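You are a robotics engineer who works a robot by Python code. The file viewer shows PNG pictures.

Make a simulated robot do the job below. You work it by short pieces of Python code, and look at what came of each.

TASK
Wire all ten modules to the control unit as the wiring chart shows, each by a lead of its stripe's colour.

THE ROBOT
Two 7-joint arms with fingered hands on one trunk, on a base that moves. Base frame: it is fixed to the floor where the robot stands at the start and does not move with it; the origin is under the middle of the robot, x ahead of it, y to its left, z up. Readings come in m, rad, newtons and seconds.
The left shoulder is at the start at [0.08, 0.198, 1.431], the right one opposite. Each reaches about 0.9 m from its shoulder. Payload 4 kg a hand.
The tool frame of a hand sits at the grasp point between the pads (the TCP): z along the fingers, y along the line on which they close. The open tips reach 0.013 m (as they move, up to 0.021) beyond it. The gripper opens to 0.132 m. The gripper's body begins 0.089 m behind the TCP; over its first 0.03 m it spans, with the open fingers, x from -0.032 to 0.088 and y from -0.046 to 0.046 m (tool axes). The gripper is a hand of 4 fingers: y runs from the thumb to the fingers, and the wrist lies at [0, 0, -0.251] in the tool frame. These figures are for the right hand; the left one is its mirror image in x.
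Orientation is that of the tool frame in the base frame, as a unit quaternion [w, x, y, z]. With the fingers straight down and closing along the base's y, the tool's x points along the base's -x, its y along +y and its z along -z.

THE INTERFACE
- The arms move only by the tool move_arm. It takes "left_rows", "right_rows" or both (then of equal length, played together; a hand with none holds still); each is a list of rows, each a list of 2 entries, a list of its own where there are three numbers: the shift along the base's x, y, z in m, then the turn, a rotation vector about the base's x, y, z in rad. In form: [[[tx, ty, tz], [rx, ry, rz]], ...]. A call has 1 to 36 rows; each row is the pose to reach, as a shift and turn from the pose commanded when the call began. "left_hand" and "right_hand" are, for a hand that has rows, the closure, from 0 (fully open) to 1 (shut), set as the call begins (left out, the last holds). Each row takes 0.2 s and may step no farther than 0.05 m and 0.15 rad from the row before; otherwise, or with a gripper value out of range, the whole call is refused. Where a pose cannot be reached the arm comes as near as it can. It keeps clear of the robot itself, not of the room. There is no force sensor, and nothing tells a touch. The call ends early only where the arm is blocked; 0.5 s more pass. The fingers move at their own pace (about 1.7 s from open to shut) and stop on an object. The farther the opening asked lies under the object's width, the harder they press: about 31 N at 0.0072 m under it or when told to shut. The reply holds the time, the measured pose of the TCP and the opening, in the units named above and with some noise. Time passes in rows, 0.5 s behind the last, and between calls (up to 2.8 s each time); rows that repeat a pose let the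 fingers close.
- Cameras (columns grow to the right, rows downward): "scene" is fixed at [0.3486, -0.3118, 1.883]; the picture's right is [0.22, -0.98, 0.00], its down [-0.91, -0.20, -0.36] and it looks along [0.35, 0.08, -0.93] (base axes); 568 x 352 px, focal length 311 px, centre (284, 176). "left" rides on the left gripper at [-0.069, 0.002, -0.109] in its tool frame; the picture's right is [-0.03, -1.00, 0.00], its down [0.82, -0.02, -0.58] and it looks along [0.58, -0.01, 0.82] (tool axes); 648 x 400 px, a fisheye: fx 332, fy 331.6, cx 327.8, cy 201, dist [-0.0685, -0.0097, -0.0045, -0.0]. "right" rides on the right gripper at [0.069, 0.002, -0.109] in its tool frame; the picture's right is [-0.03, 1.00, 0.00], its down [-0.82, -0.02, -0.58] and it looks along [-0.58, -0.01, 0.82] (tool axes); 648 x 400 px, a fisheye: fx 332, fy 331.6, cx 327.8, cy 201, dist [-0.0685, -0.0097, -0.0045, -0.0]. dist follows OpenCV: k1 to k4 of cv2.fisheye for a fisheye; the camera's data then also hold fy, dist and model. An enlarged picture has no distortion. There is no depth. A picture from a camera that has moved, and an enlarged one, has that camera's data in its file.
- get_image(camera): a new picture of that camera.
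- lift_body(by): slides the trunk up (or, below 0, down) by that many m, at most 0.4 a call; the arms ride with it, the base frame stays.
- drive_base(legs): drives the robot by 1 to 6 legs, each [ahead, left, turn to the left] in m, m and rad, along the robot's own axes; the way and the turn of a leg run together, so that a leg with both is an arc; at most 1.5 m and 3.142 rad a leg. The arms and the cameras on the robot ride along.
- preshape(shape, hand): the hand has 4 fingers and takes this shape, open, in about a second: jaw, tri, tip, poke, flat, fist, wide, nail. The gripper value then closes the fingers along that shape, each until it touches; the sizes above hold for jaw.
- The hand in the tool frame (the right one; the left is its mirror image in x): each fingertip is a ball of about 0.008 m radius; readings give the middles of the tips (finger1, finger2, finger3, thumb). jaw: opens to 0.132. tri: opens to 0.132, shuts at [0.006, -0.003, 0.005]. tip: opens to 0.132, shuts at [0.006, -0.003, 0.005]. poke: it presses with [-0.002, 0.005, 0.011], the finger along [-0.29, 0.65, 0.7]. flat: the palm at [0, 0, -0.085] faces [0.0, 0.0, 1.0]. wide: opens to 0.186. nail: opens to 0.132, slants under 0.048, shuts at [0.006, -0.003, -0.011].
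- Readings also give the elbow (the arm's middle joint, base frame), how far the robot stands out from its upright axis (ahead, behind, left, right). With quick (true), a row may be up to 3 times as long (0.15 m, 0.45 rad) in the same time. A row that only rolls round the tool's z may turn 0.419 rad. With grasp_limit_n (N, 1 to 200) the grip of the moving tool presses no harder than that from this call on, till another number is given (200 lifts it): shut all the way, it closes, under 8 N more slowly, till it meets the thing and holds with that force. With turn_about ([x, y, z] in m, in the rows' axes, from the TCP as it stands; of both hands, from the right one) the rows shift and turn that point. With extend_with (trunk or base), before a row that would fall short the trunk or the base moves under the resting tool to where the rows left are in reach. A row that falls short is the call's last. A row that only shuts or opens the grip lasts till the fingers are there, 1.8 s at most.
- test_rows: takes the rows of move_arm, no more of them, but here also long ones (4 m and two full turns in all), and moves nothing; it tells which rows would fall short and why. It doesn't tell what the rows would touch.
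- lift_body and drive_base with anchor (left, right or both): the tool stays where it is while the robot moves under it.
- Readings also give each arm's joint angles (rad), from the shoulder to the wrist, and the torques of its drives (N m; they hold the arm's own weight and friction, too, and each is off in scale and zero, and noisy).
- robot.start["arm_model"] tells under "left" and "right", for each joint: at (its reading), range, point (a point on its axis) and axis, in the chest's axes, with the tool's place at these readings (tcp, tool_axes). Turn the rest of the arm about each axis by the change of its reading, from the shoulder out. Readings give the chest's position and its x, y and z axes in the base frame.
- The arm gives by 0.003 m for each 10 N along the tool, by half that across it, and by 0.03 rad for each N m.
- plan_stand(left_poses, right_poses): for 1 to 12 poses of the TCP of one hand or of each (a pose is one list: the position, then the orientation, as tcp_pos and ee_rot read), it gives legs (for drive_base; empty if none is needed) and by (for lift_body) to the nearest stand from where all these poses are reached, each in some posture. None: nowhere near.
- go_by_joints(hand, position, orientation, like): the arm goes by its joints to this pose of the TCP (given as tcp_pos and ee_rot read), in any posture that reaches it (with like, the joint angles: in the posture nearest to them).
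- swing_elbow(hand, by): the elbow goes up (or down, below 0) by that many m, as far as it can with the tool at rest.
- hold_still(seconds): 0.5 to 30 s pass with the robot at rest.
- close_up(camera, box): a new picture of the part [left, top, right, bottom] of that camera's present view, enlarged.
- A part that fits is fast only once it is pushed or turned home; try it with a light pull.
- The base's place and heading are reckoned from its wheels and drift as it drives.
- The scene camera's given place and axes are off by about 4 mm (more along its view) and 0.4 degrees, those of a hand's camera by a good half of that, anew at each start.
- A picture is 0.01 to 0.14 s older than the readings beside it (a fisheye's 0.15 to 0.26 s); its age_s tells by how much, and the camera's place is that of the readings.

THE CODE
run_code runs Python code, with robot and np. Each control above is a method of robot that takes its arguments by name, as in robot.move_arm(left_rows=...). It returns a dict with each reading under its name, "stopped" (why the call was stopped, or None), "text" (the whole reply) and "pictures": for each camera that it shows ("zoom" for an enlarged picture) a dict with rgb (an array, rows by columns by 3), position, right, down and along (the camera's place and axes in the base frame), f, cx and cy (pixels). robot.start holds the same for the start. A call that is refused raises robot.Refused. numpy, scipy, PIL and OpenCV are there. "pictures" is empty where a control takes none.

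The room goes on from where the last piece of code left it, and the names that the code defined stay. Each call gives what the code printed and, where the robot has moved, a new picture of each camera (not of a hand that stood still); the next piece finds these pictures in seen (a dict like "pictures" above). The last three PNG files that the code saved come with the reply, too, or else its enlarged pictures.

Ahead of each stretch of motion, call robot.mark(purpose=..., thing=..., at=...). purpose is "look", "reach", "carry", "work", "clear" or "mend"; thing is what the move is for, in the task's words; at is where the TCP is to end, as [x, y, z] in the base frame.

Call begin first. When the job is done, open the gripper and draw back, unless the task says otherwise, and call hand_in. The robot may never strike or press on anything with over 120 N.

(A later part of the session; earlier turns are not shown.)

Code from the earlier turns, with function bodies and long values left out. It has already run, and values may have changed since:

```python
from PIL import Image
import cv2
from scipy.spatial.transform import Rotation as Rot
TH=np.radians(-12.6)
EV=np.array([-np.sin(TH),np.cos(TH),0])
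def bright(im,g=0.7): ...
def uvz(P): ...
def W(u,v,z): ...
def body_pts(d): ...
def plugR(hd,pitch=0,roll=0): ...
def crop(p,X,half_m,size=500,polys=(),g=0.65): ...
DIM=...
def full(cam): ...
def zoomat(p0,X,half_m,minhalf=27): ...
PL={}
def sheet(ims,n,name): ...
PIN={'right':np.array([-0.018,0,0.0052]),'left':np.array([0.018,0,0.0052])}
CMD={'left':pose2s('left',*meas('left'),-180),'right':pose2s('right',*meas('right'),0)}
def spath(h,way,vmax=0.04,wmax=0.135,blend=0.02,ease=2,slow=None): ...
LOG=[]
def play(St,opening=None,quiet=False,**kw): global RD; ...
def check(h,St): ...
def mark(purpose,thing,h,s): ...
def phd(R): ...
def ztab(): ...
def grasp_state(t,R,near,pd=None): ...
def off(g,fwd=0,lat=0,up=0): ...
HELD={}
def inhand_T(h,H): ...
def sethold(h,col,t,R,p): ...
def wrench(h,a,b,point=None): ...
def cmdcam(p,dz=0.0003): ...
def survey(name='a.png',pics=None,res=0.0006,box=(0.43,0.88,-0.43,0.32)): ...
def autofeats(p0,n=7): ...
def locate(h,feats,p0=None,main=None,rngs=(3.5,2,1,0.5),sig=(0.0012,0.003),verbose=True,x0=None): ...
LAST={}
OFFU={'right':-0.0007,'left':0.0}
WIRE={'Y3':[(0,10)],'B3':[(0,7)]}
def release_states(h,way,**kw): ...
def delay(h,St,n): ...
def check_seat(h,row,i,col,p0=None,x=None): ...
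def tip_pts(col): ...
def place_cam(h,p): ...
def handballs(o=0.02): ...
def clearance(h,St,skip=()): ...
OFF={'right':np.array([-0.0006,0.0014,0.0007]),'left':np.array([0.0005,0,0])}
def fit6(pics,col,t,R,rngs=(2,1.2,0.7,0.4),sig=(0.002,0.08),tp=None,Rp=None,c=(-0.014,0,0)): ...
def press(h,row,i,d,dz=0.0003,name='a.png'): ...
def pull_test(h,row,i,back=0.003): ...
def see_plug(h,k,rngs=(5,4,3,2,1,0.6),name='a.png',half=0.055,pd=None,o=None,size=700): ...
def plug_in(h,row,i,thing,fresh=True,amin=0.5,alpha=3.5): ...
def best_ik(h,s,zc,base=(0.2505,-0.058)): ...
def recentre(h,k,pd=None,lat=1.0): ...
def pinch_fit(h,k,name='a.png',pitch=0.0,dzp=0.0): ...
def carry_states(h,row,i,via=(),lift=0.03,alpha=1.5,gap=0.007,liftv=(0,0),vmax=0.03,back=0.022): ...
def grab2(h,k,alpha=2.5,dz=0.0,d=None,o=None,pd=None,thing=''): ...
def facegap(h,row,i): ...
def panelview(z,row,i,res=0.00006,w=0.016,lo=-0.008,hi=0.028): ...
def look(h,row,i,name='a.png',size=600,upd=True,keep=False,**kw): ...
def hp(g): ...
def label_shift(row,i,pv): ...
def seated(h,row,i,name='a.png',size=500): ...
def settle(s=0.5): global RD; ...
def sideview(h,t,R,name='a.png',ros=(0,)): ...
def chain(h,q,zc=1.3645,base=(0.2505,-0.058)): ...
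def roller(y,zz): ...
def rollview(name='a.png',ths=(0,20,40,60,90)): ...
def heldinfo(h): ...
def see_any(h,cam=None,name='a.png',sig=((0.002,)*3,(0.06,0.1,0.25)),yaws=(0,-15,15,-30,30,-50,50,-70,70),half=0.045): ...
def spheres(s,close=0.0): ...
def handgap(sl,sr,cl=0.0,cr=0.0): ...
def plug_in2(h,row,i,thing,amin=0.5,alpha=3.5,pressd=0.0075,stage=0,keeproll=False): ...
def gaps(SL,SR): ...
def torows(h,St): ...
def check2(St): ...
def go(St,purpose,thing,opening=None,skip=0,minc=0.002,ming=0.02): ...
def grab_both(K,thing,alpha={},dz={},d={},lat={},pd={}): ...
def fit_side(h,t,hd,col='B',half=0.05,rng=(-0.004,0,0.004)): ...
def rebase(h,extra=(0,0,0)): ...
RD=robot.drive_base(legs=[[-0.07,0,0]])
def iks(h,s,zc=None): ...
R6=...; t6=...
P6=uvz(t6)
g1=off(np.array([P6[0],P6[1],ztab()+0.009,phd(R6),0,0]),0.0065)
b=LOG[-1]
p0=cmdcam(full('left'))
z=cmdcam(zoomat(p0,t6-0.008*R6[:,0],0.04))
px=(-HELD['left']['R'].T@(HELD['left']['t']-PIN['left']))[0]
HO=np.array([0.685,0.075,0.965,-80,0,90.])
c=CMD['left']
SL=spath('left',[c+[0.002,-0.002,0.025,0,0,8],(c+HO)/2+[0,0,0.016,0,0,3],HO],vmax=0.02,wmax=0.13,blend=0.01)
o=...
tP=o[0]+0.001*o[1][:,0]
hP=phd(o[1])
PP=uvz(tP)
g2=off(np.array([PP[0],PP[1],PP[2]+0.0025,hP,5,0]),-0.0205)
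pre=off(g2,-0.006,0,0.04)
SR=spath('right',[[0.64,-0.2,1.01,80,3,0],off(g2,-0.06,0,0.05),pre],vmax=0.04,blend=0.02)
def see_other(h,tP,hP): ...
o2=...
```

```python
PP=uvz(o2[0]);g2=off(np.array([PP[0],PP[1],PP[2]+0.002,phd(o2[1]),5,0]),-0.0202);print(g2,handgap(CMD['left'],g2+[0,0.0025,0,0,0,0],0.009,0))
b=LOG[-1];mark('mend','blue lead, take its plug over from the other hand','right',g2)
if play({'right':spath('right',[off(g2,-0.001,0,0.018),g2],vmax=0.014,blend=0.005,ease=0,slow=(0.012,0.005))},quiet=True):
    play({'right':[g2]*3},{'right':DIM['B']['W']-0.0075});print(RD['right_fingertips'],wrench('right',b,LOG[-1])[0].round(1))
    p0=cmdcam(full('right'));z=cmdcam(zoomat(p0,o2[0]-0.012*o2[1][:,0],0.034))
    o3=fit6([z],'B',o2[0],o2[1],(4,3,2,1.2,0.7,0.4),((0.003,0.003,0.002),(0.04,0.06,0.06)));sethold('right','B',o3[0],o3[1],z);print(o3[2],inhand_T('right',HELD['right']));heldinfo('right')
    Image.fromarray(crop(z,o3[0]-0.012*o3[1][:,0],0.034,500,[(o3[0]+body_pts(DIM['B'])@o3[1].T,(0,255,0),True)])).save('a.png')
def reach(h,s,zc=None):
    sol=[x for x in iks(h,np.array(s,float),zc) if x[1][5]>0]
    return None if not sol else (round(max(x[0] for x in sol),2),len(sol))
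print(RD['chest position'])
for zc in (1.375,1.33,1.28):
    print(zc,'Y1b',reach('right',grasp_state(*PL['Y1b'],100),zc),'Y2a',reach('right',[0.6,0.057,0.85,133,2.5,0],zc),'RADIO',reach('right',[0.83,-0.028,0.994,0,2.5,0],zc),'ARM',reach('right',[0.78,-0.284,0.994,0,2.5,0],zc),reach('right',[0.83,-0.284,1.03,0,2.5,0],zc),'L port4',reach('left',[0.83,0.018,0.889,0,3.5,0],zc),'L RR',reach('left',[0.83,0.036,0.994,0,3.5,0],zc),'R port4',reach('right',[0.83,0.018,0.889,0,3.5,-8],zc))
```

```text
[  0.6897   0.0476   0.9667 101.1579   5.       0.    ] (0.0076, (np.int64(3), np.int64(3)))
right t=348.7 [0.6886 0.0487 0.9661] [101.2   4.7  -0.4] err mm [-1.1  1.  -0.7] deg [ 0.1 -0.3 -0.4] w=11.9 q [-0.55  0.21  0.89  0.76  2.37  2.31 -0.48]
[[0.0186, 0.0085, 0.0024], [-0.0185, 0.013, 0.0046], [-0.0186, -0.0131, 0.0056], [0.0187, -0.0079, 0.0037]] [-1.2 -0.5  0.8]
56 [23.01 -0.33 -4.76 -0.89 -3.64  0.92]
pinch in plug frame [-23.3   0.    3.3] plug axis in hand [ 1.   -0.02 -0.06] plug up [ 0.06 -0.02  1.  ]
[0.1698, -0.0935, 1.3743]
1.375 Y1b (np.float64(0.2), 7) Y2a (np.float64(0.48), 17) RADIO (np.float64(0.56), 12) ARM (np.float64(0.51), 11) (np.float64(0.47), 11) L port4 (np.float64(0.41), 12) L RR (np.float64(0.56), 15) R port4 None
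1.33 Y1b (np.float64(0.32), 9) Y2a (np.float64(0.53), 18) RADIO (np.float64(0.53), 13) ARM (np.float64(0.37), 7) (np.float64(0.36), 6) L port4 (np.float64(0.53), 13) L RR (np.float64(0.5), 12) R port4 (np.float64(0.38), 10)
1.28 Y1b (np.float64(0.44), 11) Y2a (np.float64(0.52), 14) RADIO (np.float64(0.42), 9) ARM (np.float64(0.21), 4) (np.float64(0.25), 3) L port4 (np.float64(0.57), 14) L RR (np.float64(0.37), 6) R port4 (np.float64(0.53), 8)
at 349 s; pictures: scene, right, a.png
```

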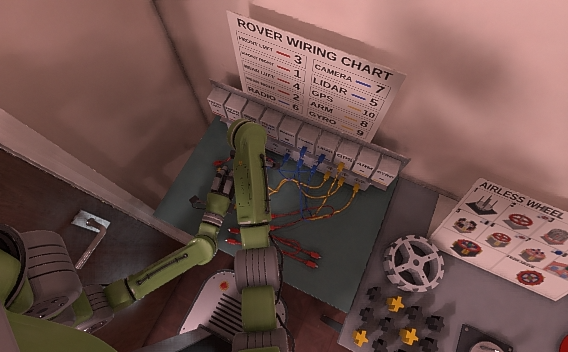

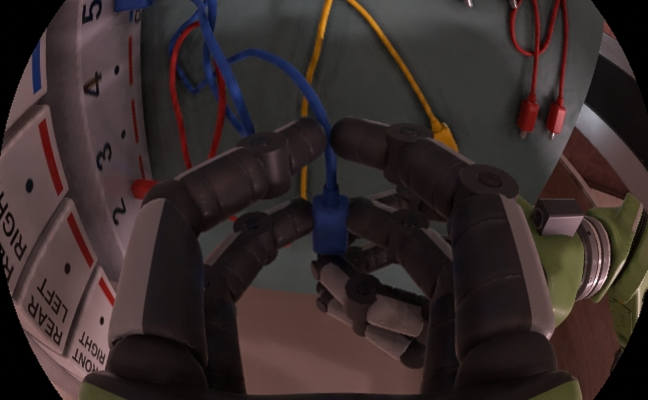

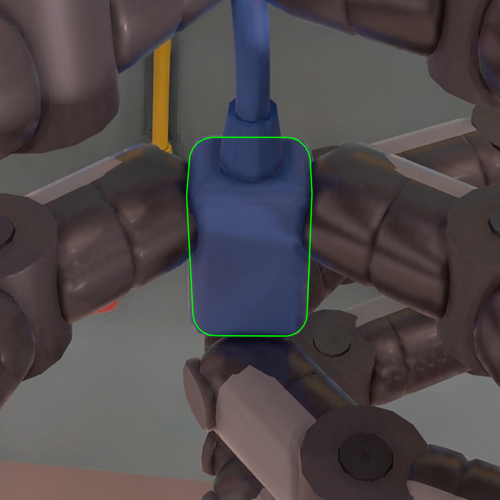

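```python
CMD['left'][2]-=0.0004
c=CMD['left']
SL=np.r_[[c,c],spath('left',[c+[-0.005,0.03,0,0,0,0],[0.70,0.17,1.0,-62,0,55],[0.75,0.24,1.03,-30,3,15],[0.765,0.27,1.04,-10,5,0]],vmax=0.03,blend=0.015)]
print('wall',max((spheres(s)[0]@EV+spheres(s)[1]).max() for s in SL),clearance('left',SL))
OFF['right']=np.array([-0.001,0.0015,0.0])
SR=delay('right',carry_states('right',1,5,via=[[0.735,0.0,0.995,45,4,0]],lift=0.004,gap=0.005,alpha=-0.5),5)
print(gaps(SL,SR),len(SL),len(SR))
if go({'right':SR,'left':SL},'carry','blue lead to RADIO',{'left':0.0235},ming=0.002):
    settle();print(RD['left_joint torques']);look('right',1,5,'a.png')
```

```text
wall 0.33281580910890735 (0.0222, 'door', 19, 20)
end [ 0.8021 -0.0291  0.9932  1.1589  4.3207 -0.989 ] rows 17 clearance (0.0147, (1, 6), 16, 10) every row is in reach

0.0095 20 22
right t=355.0 [ 0.8012 -0.0277  0.9932] [ 1.3  3.8 -1.3] err mm [-0.9  1.4  0. ] deg [ 0.1 -0.5 -0.4] w=7.9 q [-0.43  0.53  0.54  0.83  2.22  2.35  1.09]
left t=355.0 [0.7638 0.2693 1.038 ] [-9.7  4.7 -0. ] err mm [-1.2 -0.7 -2. ] deg [ 0.3 -0.3 -0. ] w=23.1 q [0.28 0.1  1.15 0.77 2.15 2.55 0.11]
[-0.06, 13.33, 13.18, 4.63, -0.13, 0.03, 0.07]
locate [ 0.8  0.2 -0.9] +- [0.13 0.1  0.11] [-0.5 -0.5  1.6] h1.5:18/0.3 s1.2:28/0.3 h1.2:24/0.3 s1.8:22/0.4 s1.1:28/0.3 h1.1:24/0.3 s1.9:17/0.2 h1.9:28/0.3 s0.1:28/0.2 h0.1:24/0.3
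held [22.09 -0.19 -4.51 -1.22 -2.38  0.28] n 62 res 0.57
tip: ahead -4.52 left -1.33 up -0.27 | front face: ahead -17.51 left -1.28 up -0.63 | yaw -0.2 pitch 1.6 roll -1.0
hand-CMD [ 0.4  0.1 -0.7  0.1 -0.4 -0.3]
at 355 s; pictures: scene, right, left, a.png
```

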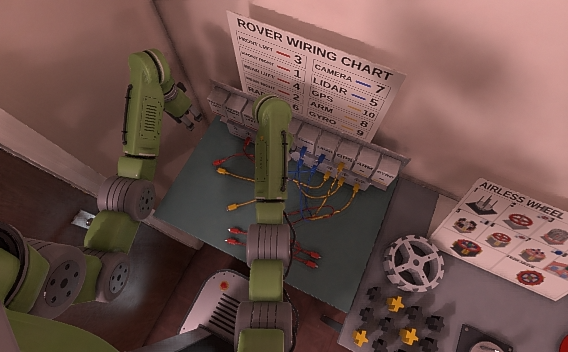

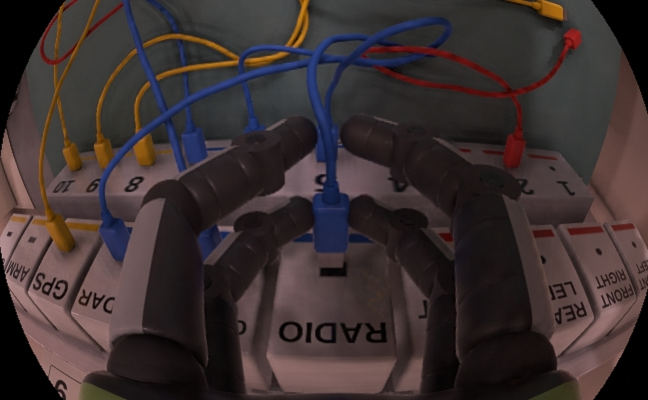

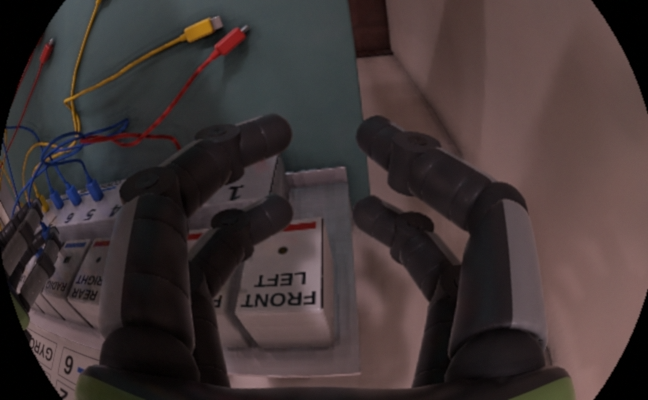

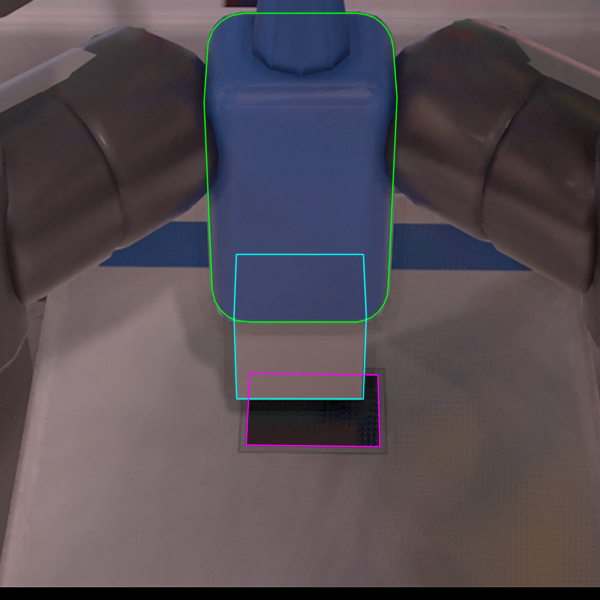

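```python
def plug(h,row,i,thing,key,**kw):
    if kw.get('stage',0)==0: OFFU[h]=float(np.clip(LAST[h]['tp'][0]-CMD[h][0],-0.003,0.002))
    ok=plug_in2(h,row,i,thing,**kw)
    if ok: WIRE.setdefault(key,[]).append((row,i))
    print(WIRE);return ok
plug('right',1,5,'blue lead, plug into RADIO','B1')
```

```text
right t=356.6 [ 0.8028 -0.0266  0.9929] [ 1.2  3.1 -0.3] err mm [-0.8  1.3 -0.9] deg [-0.1 -0.3 -0.3] w=7.8 q [-0.42  0.55  0.53  0.82  2.24  2.34  1.09]
locate [-0.4 -0.3 -0.4] +- [0.28 0.12 0.28] [ 1.7 -0.5  0.2] h1.5:16/0.2 s1.8:21/0.2 s1.2:28/0.3 h1.2:24/0.3 h1.9:28/0.5 s1.1:28/0.3 h1.1:24/0.3
held [22.16 -0.06 -4.13 -1.16 -1.93  0.13] n 58 res 0.48
tip: ahead -2.70 left -0.60 up 0.26 | front face: ahead -15.70 left -0.56 up -0.05 | yaw -0.2 pitch 1.4 roll -0.1
hand-CMD [ 0.7 -0.5 -0.8 -0.1 -0.1 -0.3]
mouth force [0.1 0.  0.5]
locate [ 0.1  0.3 -0.9] +- [0.28 0.13 0.27] [ 1.7 -1.9  1.1] h1.5:17/0.4 s1.8:18/0.5 s1.2:28/0.3 h1.2:24/0.4 h1.9:28/0.3 s1.1:28/0.2 h1.1:24/0.3
held [21.96 -0.13 -4.33 -1.24 -2.4   0.1 ] n 61 res 0.53
tip: ahead 2.62 left 0.13 up -0.75 | front face: ahead -10.38 left 0.19 up -0.96 | yaw -0.3 pitch 0.9 roll -0.1
hand-CMD [ 0.3 -0.3 -1.1 -0.1 -0.1 -0.3]
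push force [11.1  0.8  1. ]
locate [-0.1  0.5 -0.1] +- [0.33 0.51 0.32] [-0.9 -0.7  0.9] s1.8:17/0.1 s1.2:28/0.3 h1.2:24/0.3 h1.9:28/0.1 s1.1:28/0.2 h1.1:24/0.3
held [19.96 -0.17 -4.74 -0.85 -2.78 -0.22] n 63 res 0.73
tip: ahead 14.00 left 0.23 up -1.20 | front face: ahead 1.00 left 0.22 up -1.22 | yaw 0.0 pitch 0.1 roll -0.4
hand-CMD [-4.3  0.1 -2.2 -0.2 -0.6 -0.3]
label shift left 0.1 up 0.1 match 0.99
gap mm 0.26 (raw 0.16)
locate [-0.2  0.7  0.3] +- [0.33 0.51 0.32] [ 0.8 -0.4  0.6] s1.8:17/0.0 s1.2:28/0.3 h1.2:24/0.3 h1.9:28/0.2 s1.1:28/0.2 h1.1:24/0.3
held [20.64  0.18 -5.09 -0.61 -5.05  0.21] n 68 res 0.44
tip: ahead 13.45 left 0.19 up -1.02 | front face: ahead 0.45 left 0.10 up -0.64 | yaw 0.4 pitch -1.7 roll -0.1
hand-CMD [ 2.2 -0.4 -1.4 -0.1 -0.1 -0.3]
label shift left 0.1 up 0.1 match 0.99
gap mm 0.25 (raw 0.16)
pull force [-3.8 -1.2  3.3]
SEATED 1 5
{'Y3': [(0, 10), (1, 8)], 'B3': [(0, 7), (1, 6)], 'R1': [(0, 2)], 'Y1': [(0, 8)], 'Y2': [(0, 9)], 'B2': [(0, 5), (1, 7)], 'B1': [(0, 6), (1, 5)]}
at 363 s; pictures: scene, right, a.png
```

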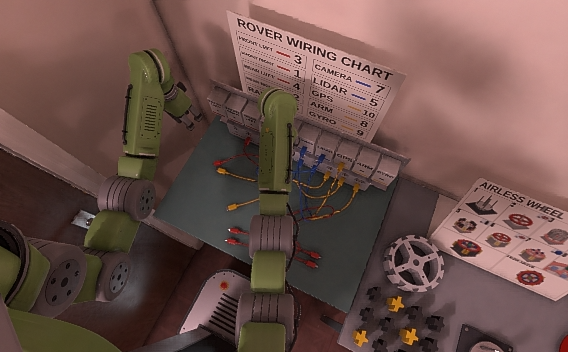

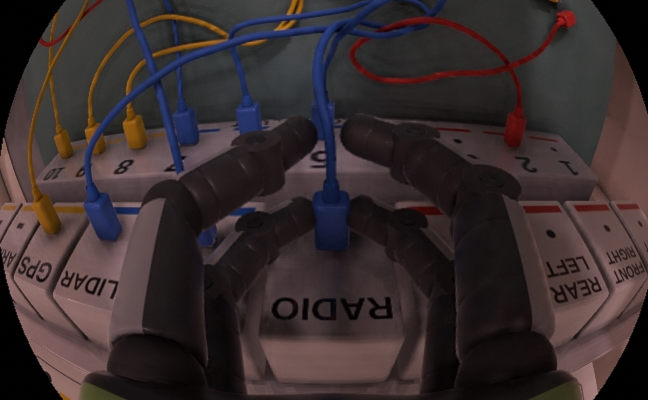

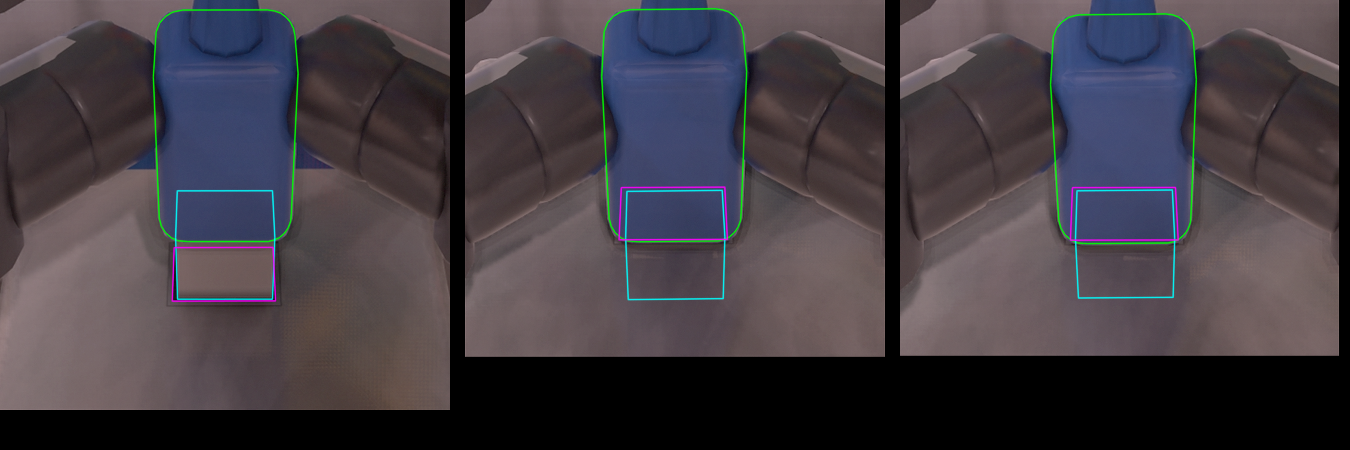

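```python
C=survey('b.png',res=0.0006,box=(0.45,0.88,-0.43,0.32))
pl=full('left');z=zoomat(pl,[W(0.74,0.06,0.86),W(0.70,0.17,0.85),W(0.72,-0.05,0.85)],0.06);Image.fromarray(cv2.resize(bright(z['rgb']),None,fx=1.5,fy=1.5)).save('a.png')
```

```text
0 R [0.8571 0.1357] 1 n 48 area 236
1 R [0.708  0.2012] 125 n 32 area 491
2 R [ 0.5699 -0.2718] -86 n 48 area 448
3 R [ 0.539  -0.2723] -87 n 52 area 430
4 R [0.5221 0.0299] 107 n 58 area 438
5 R [0.488  0.0215] 104 n 48 area 436
6 B [ 0.8461 -0.0745] 24 n 20 area 226
7 B [ 0.8388 -0.1466] -68 n 26 area 230
8 Y [ 0.8509 -0.1872] -2 n 32 area 230
9 Y [ 0.8476 -0.242 ] -8 n 22 area 218
10 Y [ 0.8472 -0.2978] 0 n 29 area 228
11 Y [0.6936 0.1753] 97 n 49 area 575
12 Y [0.585  0.0715] 135 n 73 area 529
at 363 s; pictures: b.png, a.png
```

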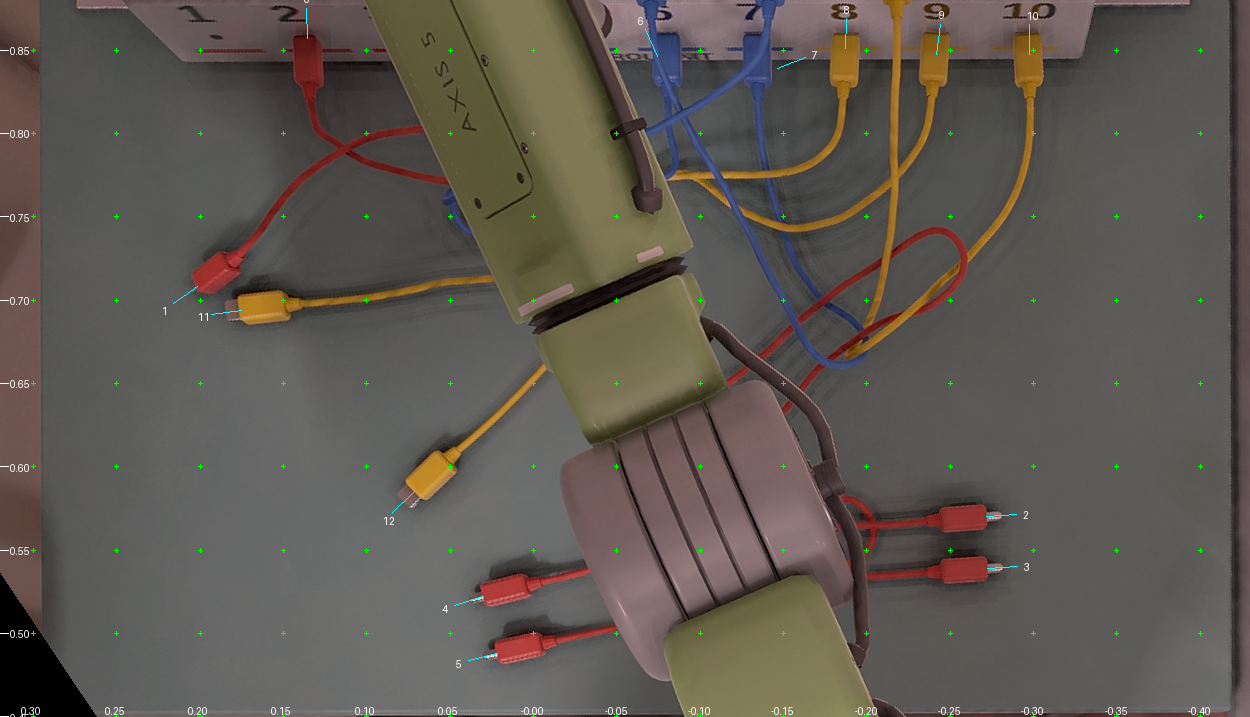

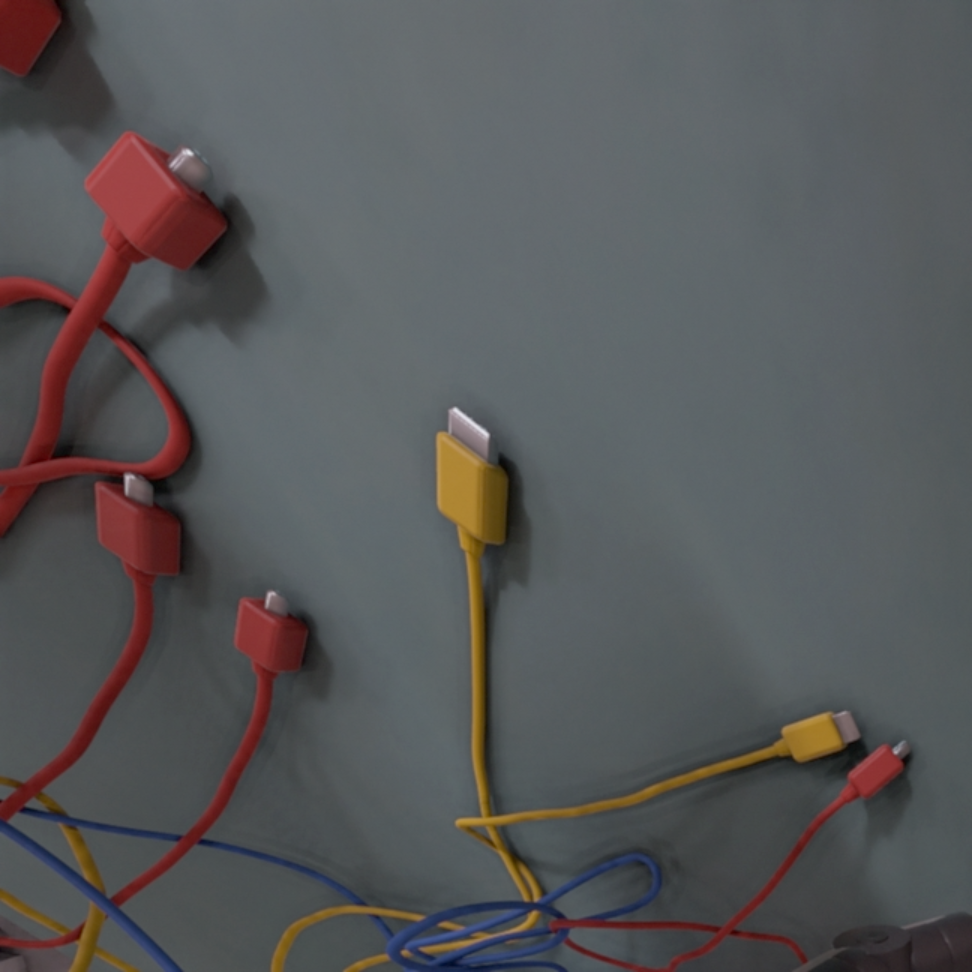

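```python
for k,j in dict(R1a=1,R3a=2,R3b=3,R2a=4,R2b=5,Y1b=11,Y2a=12).items(): PL[k]=(C[j]['t'],C[j]['R'])
g=grasp_state(*PL['Y1b'],100);pre=off(g,0,0,0.04)
SR=release_states('right',[np.array([0.735,0.05,1.01,45,2.5,0]),off(g,-0.015,0,0.075),pre],vmax=0.03)
print(g,gaps([CMD['left']],SR),check('right',np.r_[SR,[g]]).split('\n')[0])
if go({'right':SR},'reach','yellow lead, plug for ARM',{'right':0.0235},skip=4):
    settle();see_plug('right','Y1b',name='a.png',size=600)
```

```text
[ 0.6961  0.1555  0.8501 97.1099  2.5     0.    ] 0.0486 every row is in reach
right t=367.4 [0.6959 0.156  0.8892] [97.2  2.3 -0.1] err mm [-0.3  0.5 -0.8] deg [ 0.1 -0.2 -0.1] w=23.0 q [-0.72  0.71  0.29  0.54  2.6   1.84  0.01]
Y1b right [0.694  0.1755] hd 95.8 moved [0.4 0.2] n 72 res 0.14 | free dz 2.5 ypr [ 0.4  2.9 -0.3] 91
at 368 s; pictures: scene, right, a.png
```

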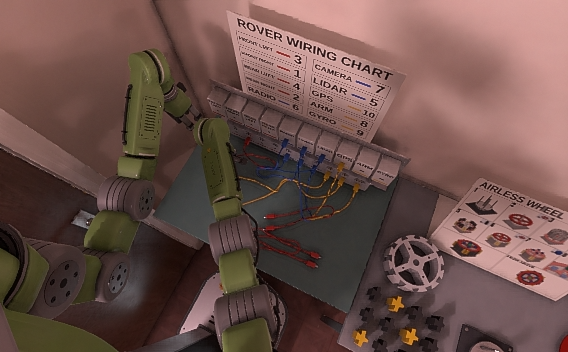

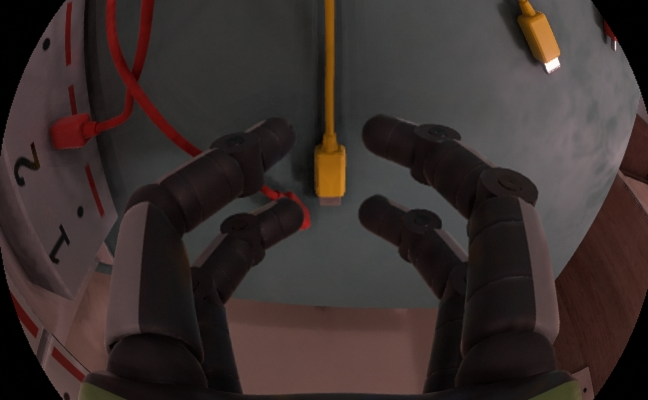

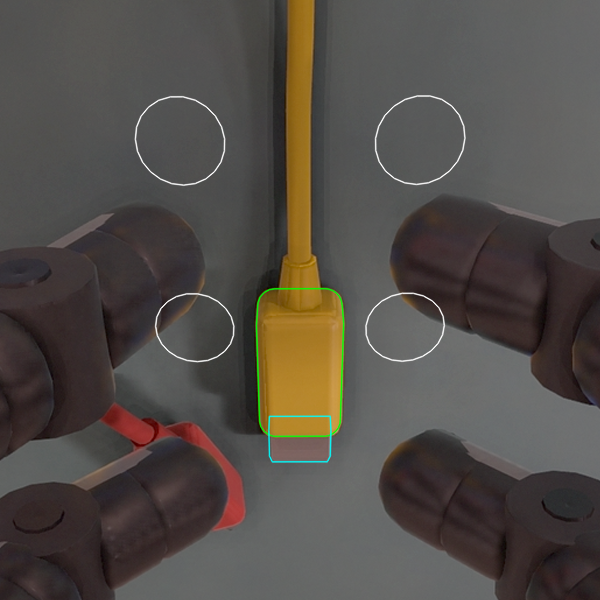

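```python
import inspect
C=survey('a.png')
Image.fromarray(full('scene')['rgb']).resize((1136,704)).save('b.png')
Image.fromarray(full('right')['rgb']).resize((1296,800)).save('c.png')
```

```text
0 R [0.8564 0.1358] 3 n 39 area 231
1 R [ 0.6143 -0.0595] 122 n 69 area 447
2 R [ 0.5777 -0.0756] 122 n 61 area 452
3 R [ 0.5699 -0.2718] -86 n 47 area 453
4 R [ 0.539  -0.2723] -87 n 55 area 431
5 B [ 0.8501 -0.0254] -2 n 37 area 225
6 B [ 0.8461 -0.0746] 24 n 15 area 223
7 B [ 0.8389 -0.1469] -68 n 28 area 220
8 Y [ 0.851  -0.1873] -2 n 32 area 232
9 Y [ 0.8476 -0.2422] -8 n 21 area 220
10 Y [ 0.8472 -0.2976] 0 n 30 area 232
at 368 s; pictures: a.png, b.png, c.png
```

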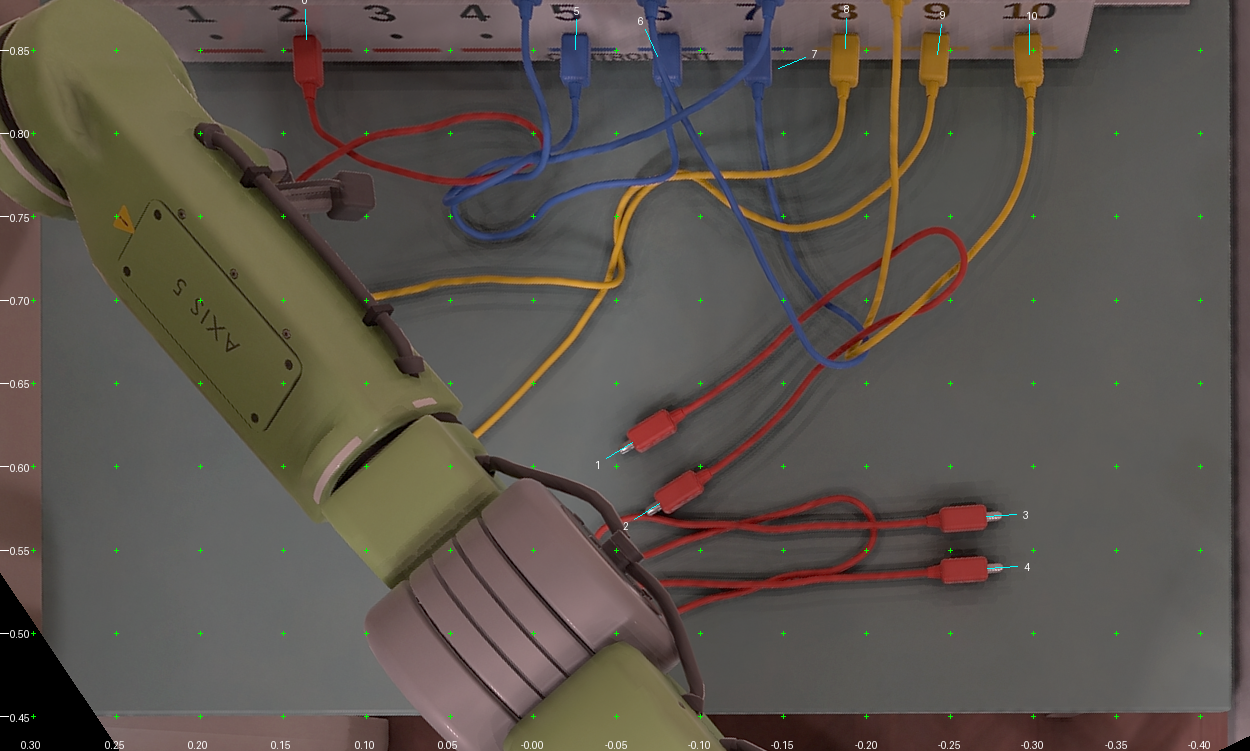

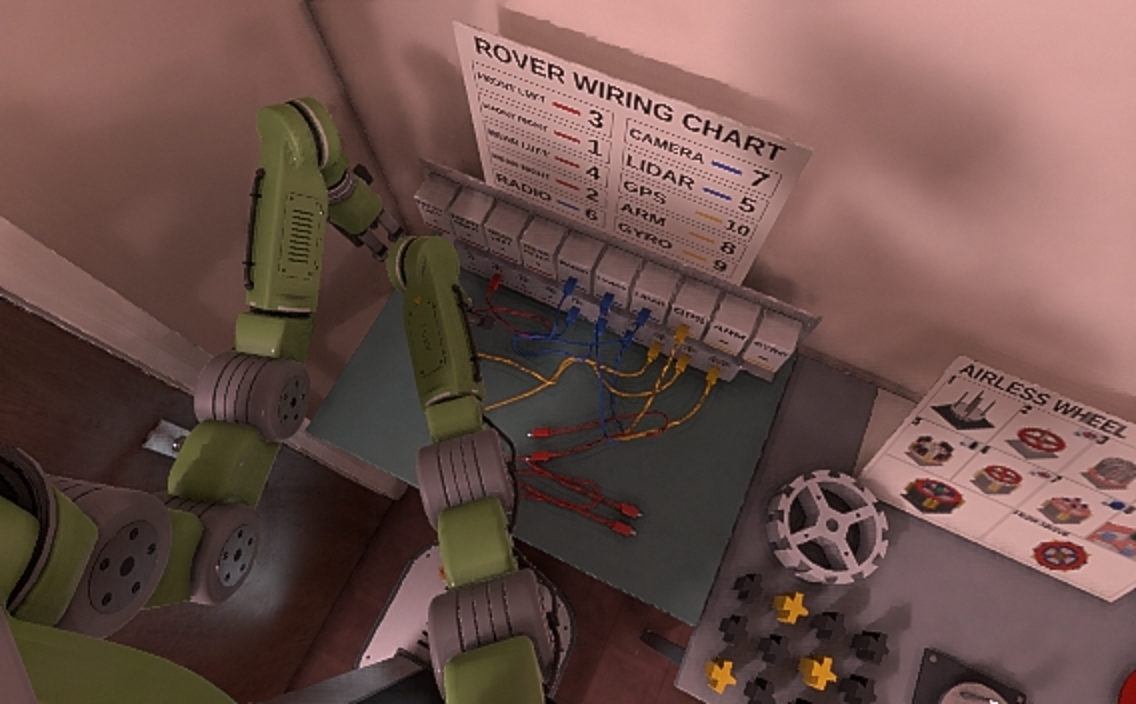

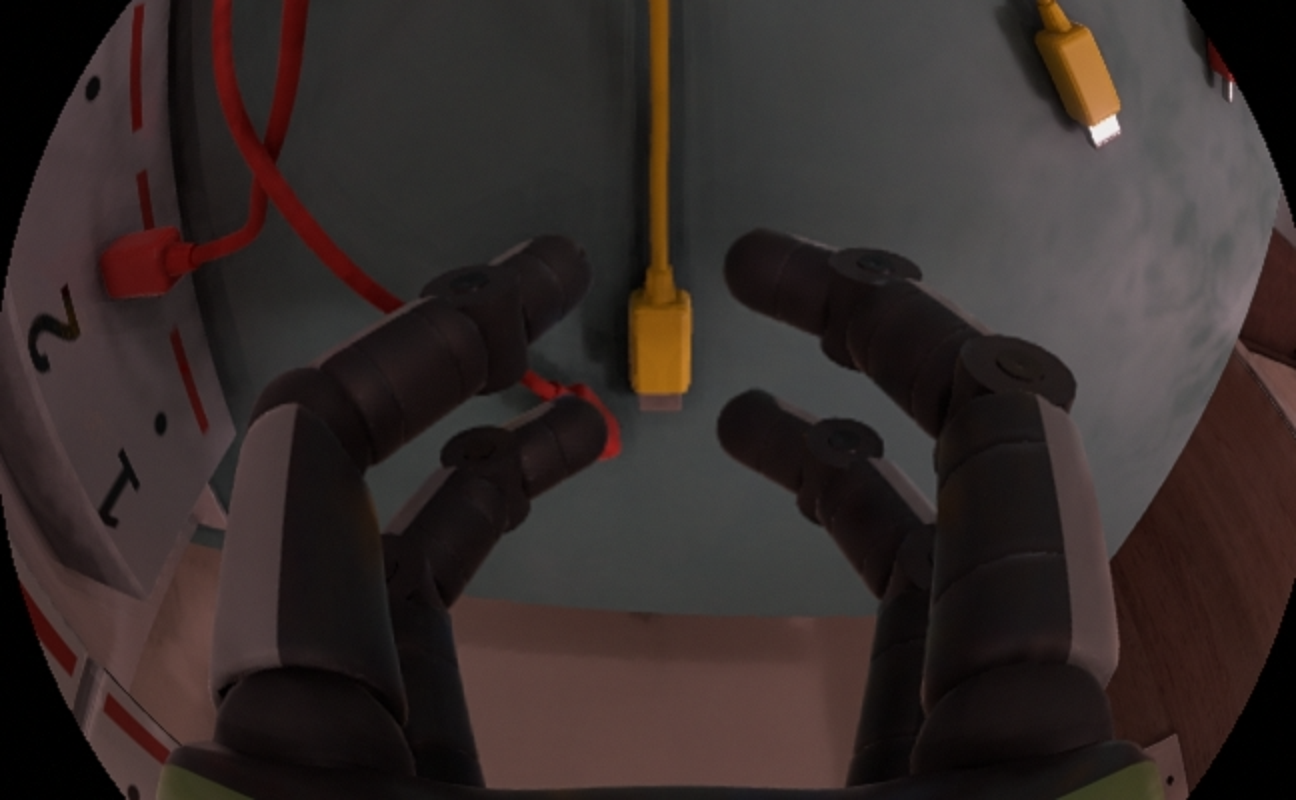

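```python
ok=grab_both({'right':'Y1b'},'yellow lead, plug for ARM',dz={'right':0.0005});print(ok)
```

```text
landing force {'right': array([ 0.3,  1.6, -4. ])}
right [  8.8  14.2 -15.6 -11.6] [ 0.2  0.6 -4.3]
first [20.1  -0.16 -4.92  1.25 -2.41  0.37] 57
held [19.75 -0.16 -4.44  1.21 -1.83  0.37] n 53 res 0.99
True
at 371 s; pictures: scene, right, a.png
```

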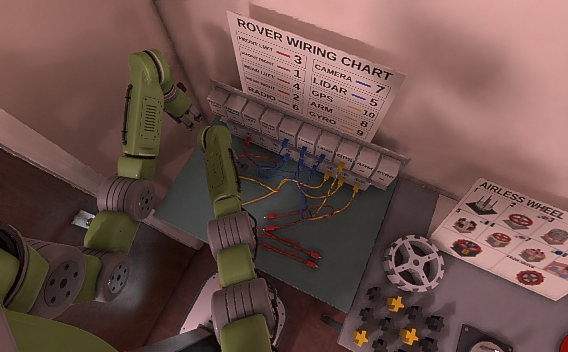

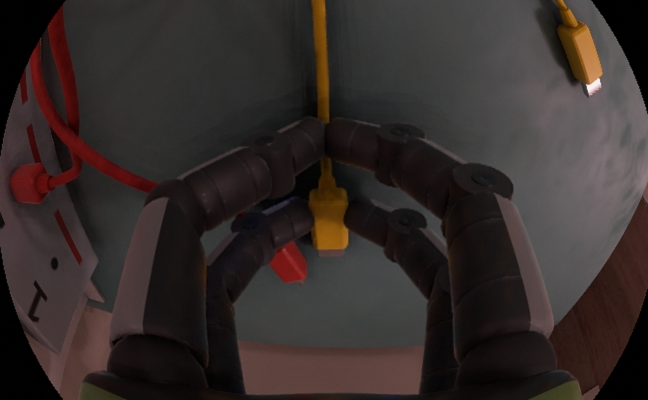

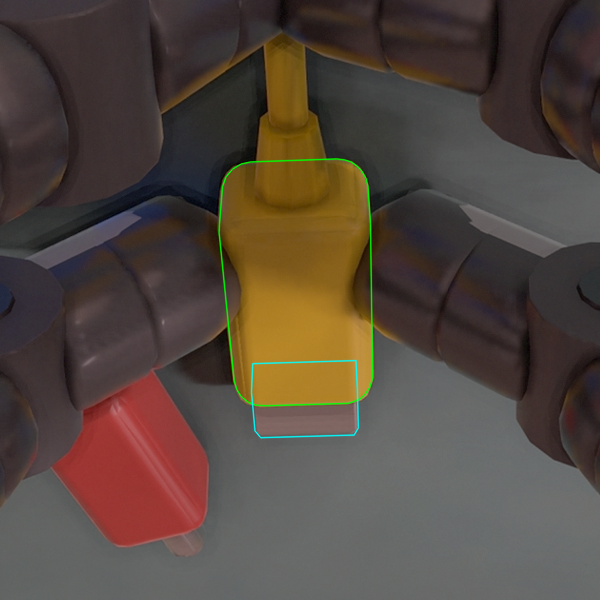

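```python
S=carry_states('right',1,9,via=[(0.69,0.04,0.965,62,2,0),(0.695,-0.11,1.012,28,1,0),(0.725,-0.25,1.012,6,0,0)],lift=0.035,gap=0.004,alpha=0)
ok=go({'right':S},'carry','yellow lead, plug for ARM')
if ok:
    settle();print(look('right',1,9,'a.png'))
```

```text
end [ 0.8114 -0.2845  0.9937 -0.9903  2.537  -0.3195] rows 22 clearance (0.0164, (1, 8), 21, 2) every row is in reach

right t=376.6 [ 0.8096 -0.2853  0.9934] [-0.8  2.4 -0.5] err mm [-1.7 -0.8 -0.3] deg [ 0.2 -0.2 -0.2] w=9.0 q [0.05 0.37 0.64 0.97 2.13 2.52 0.53]
locate [ 0.6  0.6 -0.4] +- [0.54 0.3  0.41] [ 0.4  0.3 -0.6] h1.9:16/0.2 s1.5:17/0.2 s0.5:18/0.1 s0.4:18/0.1 h0.4:24/0.1
held [20.07  0.05 -3.39 -0.48  2.12  0.68] n 60 res 0.47
tip: ahead -2.81 left -1.61 up 1.91 | front face: ahead -11.78 left -1.37 up 1.20 | yaw -1.5 pitch 4.5 roll 0.1
hand-CMD [-0.  -0.1  0.2  0.1 -0.1 -0.2]
(array([-0.0028, -0.0016,  0.0019]), array([-0.0118, -0.0014,  0.0012]), array([-1.537 ,  4.5355,  0.1457]))
at 379 s; pictures: scene, right, a.png
```

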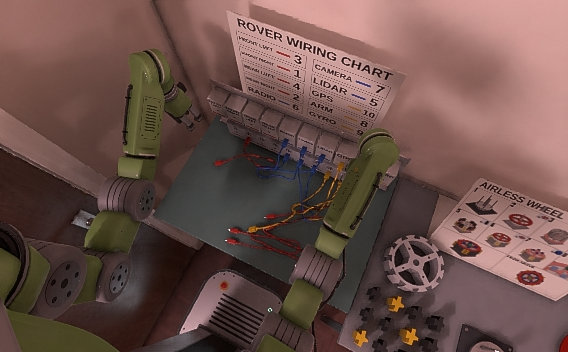

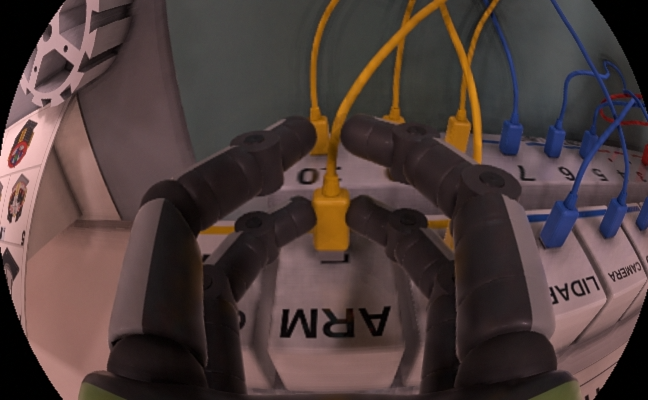

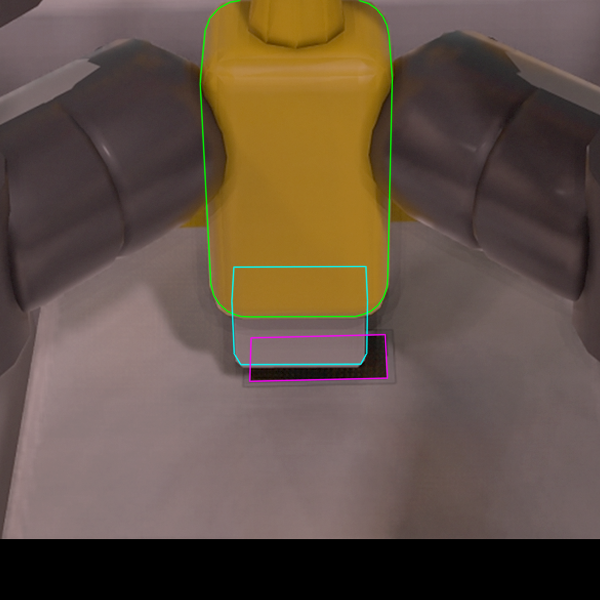

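```python
ok=plug('right',1,9,'yellow lead, plug for ARM','Y1');print(ok)
```

```text
right t=380.3 [ 0.8095 -0.2848  0.9924] [ 0.4  0.1 -0.9] err mm [-1.7 -1.2 -0. ] deg [-0.1 -0.4 -0.5] w=8.5 q [0.05 0.4  0.64 0.91 2.1  2.54 0.49]
locate [0.6 0.2 0.6] +- [0.5  0.29 0.41] [-0.   0.8  0.3] h1.9:17/0.1 s1.5:17/0.3 s0.5:18/0.1 s0.4:20/0.1 h0.4:24/0.1
held [20.31  0.15 -2.65 -0.84  4.76  0.66] n 56 res 0.48
tip: ahead -2.47 left -0.53 up 0.54 | front face: ahead -11.44 left -0.45 up -0.24 | yaw -0.5 pitch 5.0 roll -0.2
hand-CMD [ 0.3 -0.6  0.  -0.1 -0.3 -0.5]
mouth force [ 3.2  0.3 -0.2]
locate [ 0.8 -0.3 -0.7] +- [0.58 0.29 0.41] [-0.5  0.1 -0.1] h1.9:19/0.0 s0.5:18/0.1 s0.4:20/0.1 h0.4:24/0.1
held [20.13 -0.13 -3.01 -1.36  4.62  0.71] n 62 res 0.34
tip: ahead 2.07 left 0.17 up -0.81 | front face: ahead -6.89 left 0.35 up -1.57 | yaw -1.1 pitch 4.8 roll -0.2
hand-CMD [-0.7  0.   0.  -0.2 -0.3 -0.5]
push force [17.   0.4 -0.3]
locate [ 0.4 -0.3 -0.3] +- [0.8  0.95 0.94] [-1.2 -0.2 -0.6] s0.5:18/0.1 s0.4:20/0.2 h0.4:24/0.1
held [18.11  0.05 -6.   -0.47 -3.1   0.39] n 60 res 0.89
tip: ahead 9.79 left -0.20 up -1.71 | front face: ahead 0.79 left -0.15 up -1.67 | yaw -0.3 pitch -0.3 roll -0.2
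hand-CMD [-5.9  0.1 -1.2 -0.1 -0.7 -0.1]
label shift left -0.1 up -0.6 match 0.93
gap mm 0.23 (raw 0.80)
locate [0.3 0.4 0.5] +- [0.8  0.95 0.94] [ 0.9 -0.7  0.5] s0.5:18/0.2 s0.4:20/0.2 h0.4:24/0.1
held [18.72  0.19 -5.77 -0.38 -3.53  0.15] n 59 res 0.45
tip: ahead 9.06 left -0.49 up -1.10 | front face: ahead 0.06 left -0.48 up -1.07 | yaw -0.1 pitch -0.2 roll -0.5
hand-CMD [ 1.6 -0.4 -1.  -0.  -0.2 -0.2]
label shift left -0.4 up -0.6 match 0.94
gap mm 0.38 (raw 0.95)
pull force [-4.2 -1.1  0.9]
SEATED 1 9
{'Y3': [(0, 10), (1, 8)], 'B3': [(0, 7), (1, 6)], 'R1': [(0, 2)], 'Y1': [(0, 8), (1, 9)], 'Y2': [(0, 9)], 'B2': [(0, 5), (1, 7)], 'B1': [(0, 6), (1, 5)]}
True
at 390 s; pictures: scene, right, a.png
```

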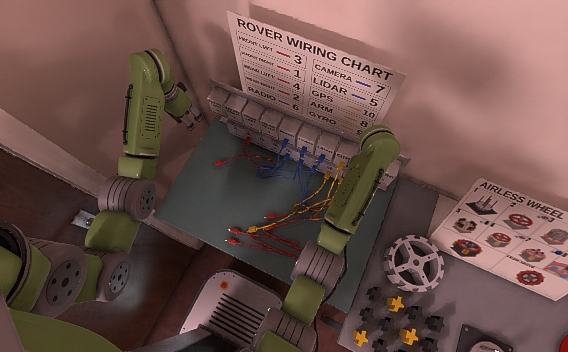

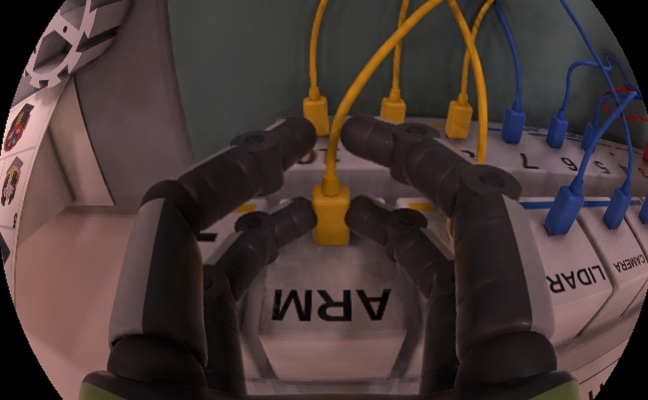

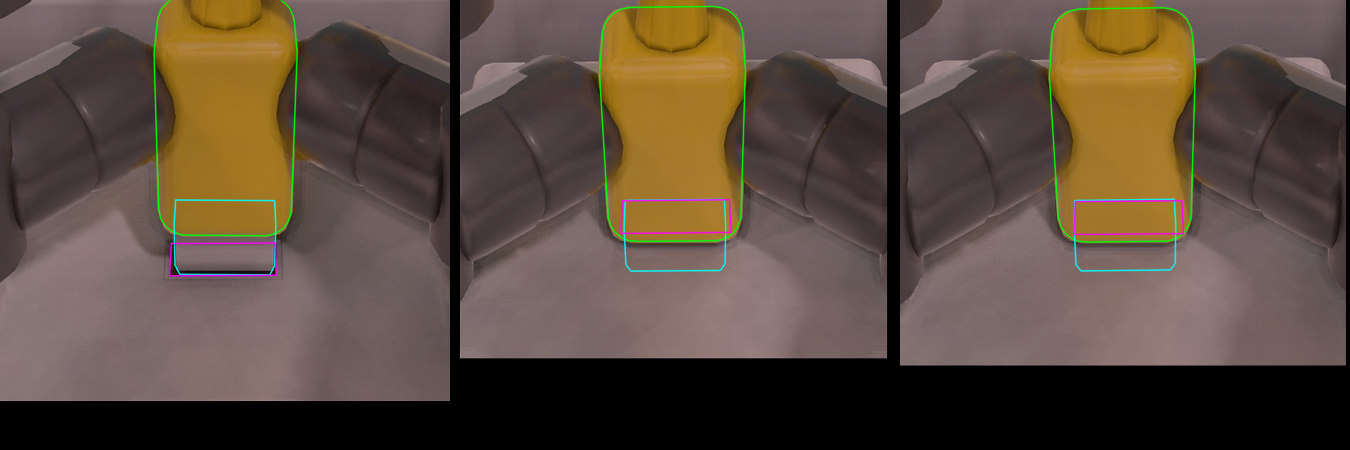

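```python
C=survey('a.png')
p0=full('right');x,V=locate('right',autofeats(p0),p0)
ims=[check_seat('right',0,i,c,p0,x) for i,c in [(10,'Y'),(9,'Y'),(8,'Y'),(7,'B')]]
sheet([i for i in ims if i is not None],4,'b.png')
```

```text
0 R [0.8472 0.1362] 8 n 18 area 242
1 R [0.7092 0.1981] 127 n 37 area 480
2 R [ 0.614  -0.0598] 123 n 66 area 444
3 R [0.5222 0.0298] 106 n 61 area 437
4 R [0.488  0.0214] 104 n 43 area 436
5 B [ 0.8501 -0.025 ] -1 n 35 area 222
6 B [ 0.8461 -0.0746] 24 n 15 area 224
7 B [ 0.8388 -0.1465] -68 n 27 area 229
8 Y [ 0.8504 -0.1877] 0 n 31 area 239
9 Y [ 0.548  -0.0254] 129 n 35 area 525
locate [0.3 0.4 0.5] +- [0.8  0.95 0.94] [ 0.9 -0.7  0.5] s0.5:18/0.2 s0.4:20/0.2 h0.4:24/0.1
seat 0 10 face (ahead,left,up) mm [-1.61 -0.55 -0.18] ypr [ 2.1  0.3 -1. ] n 56 sd [0.18 0.07 0.45]
seat 0 9 face (ahead,left,up) mm [-0.91  0.09 -0.11] ypr [-2.8  0.4  0.1] n 46 sd [0.21 0.09 0.48]
seat 0 8 face (ahead,left,up) mm [-1.36  0.42 -0.73] ypr [-1.   1.5  0.5] n 88 sd [0.22 0.13 0.39]
seat 0 7 face (ahead,left,up) mm [-1.16 -0.12 -0.41] ypr [ 1.  0. -0.] n 88 sd [0.24 0.22 0.39]
at 390 s; pictures: a.png, b.png
```

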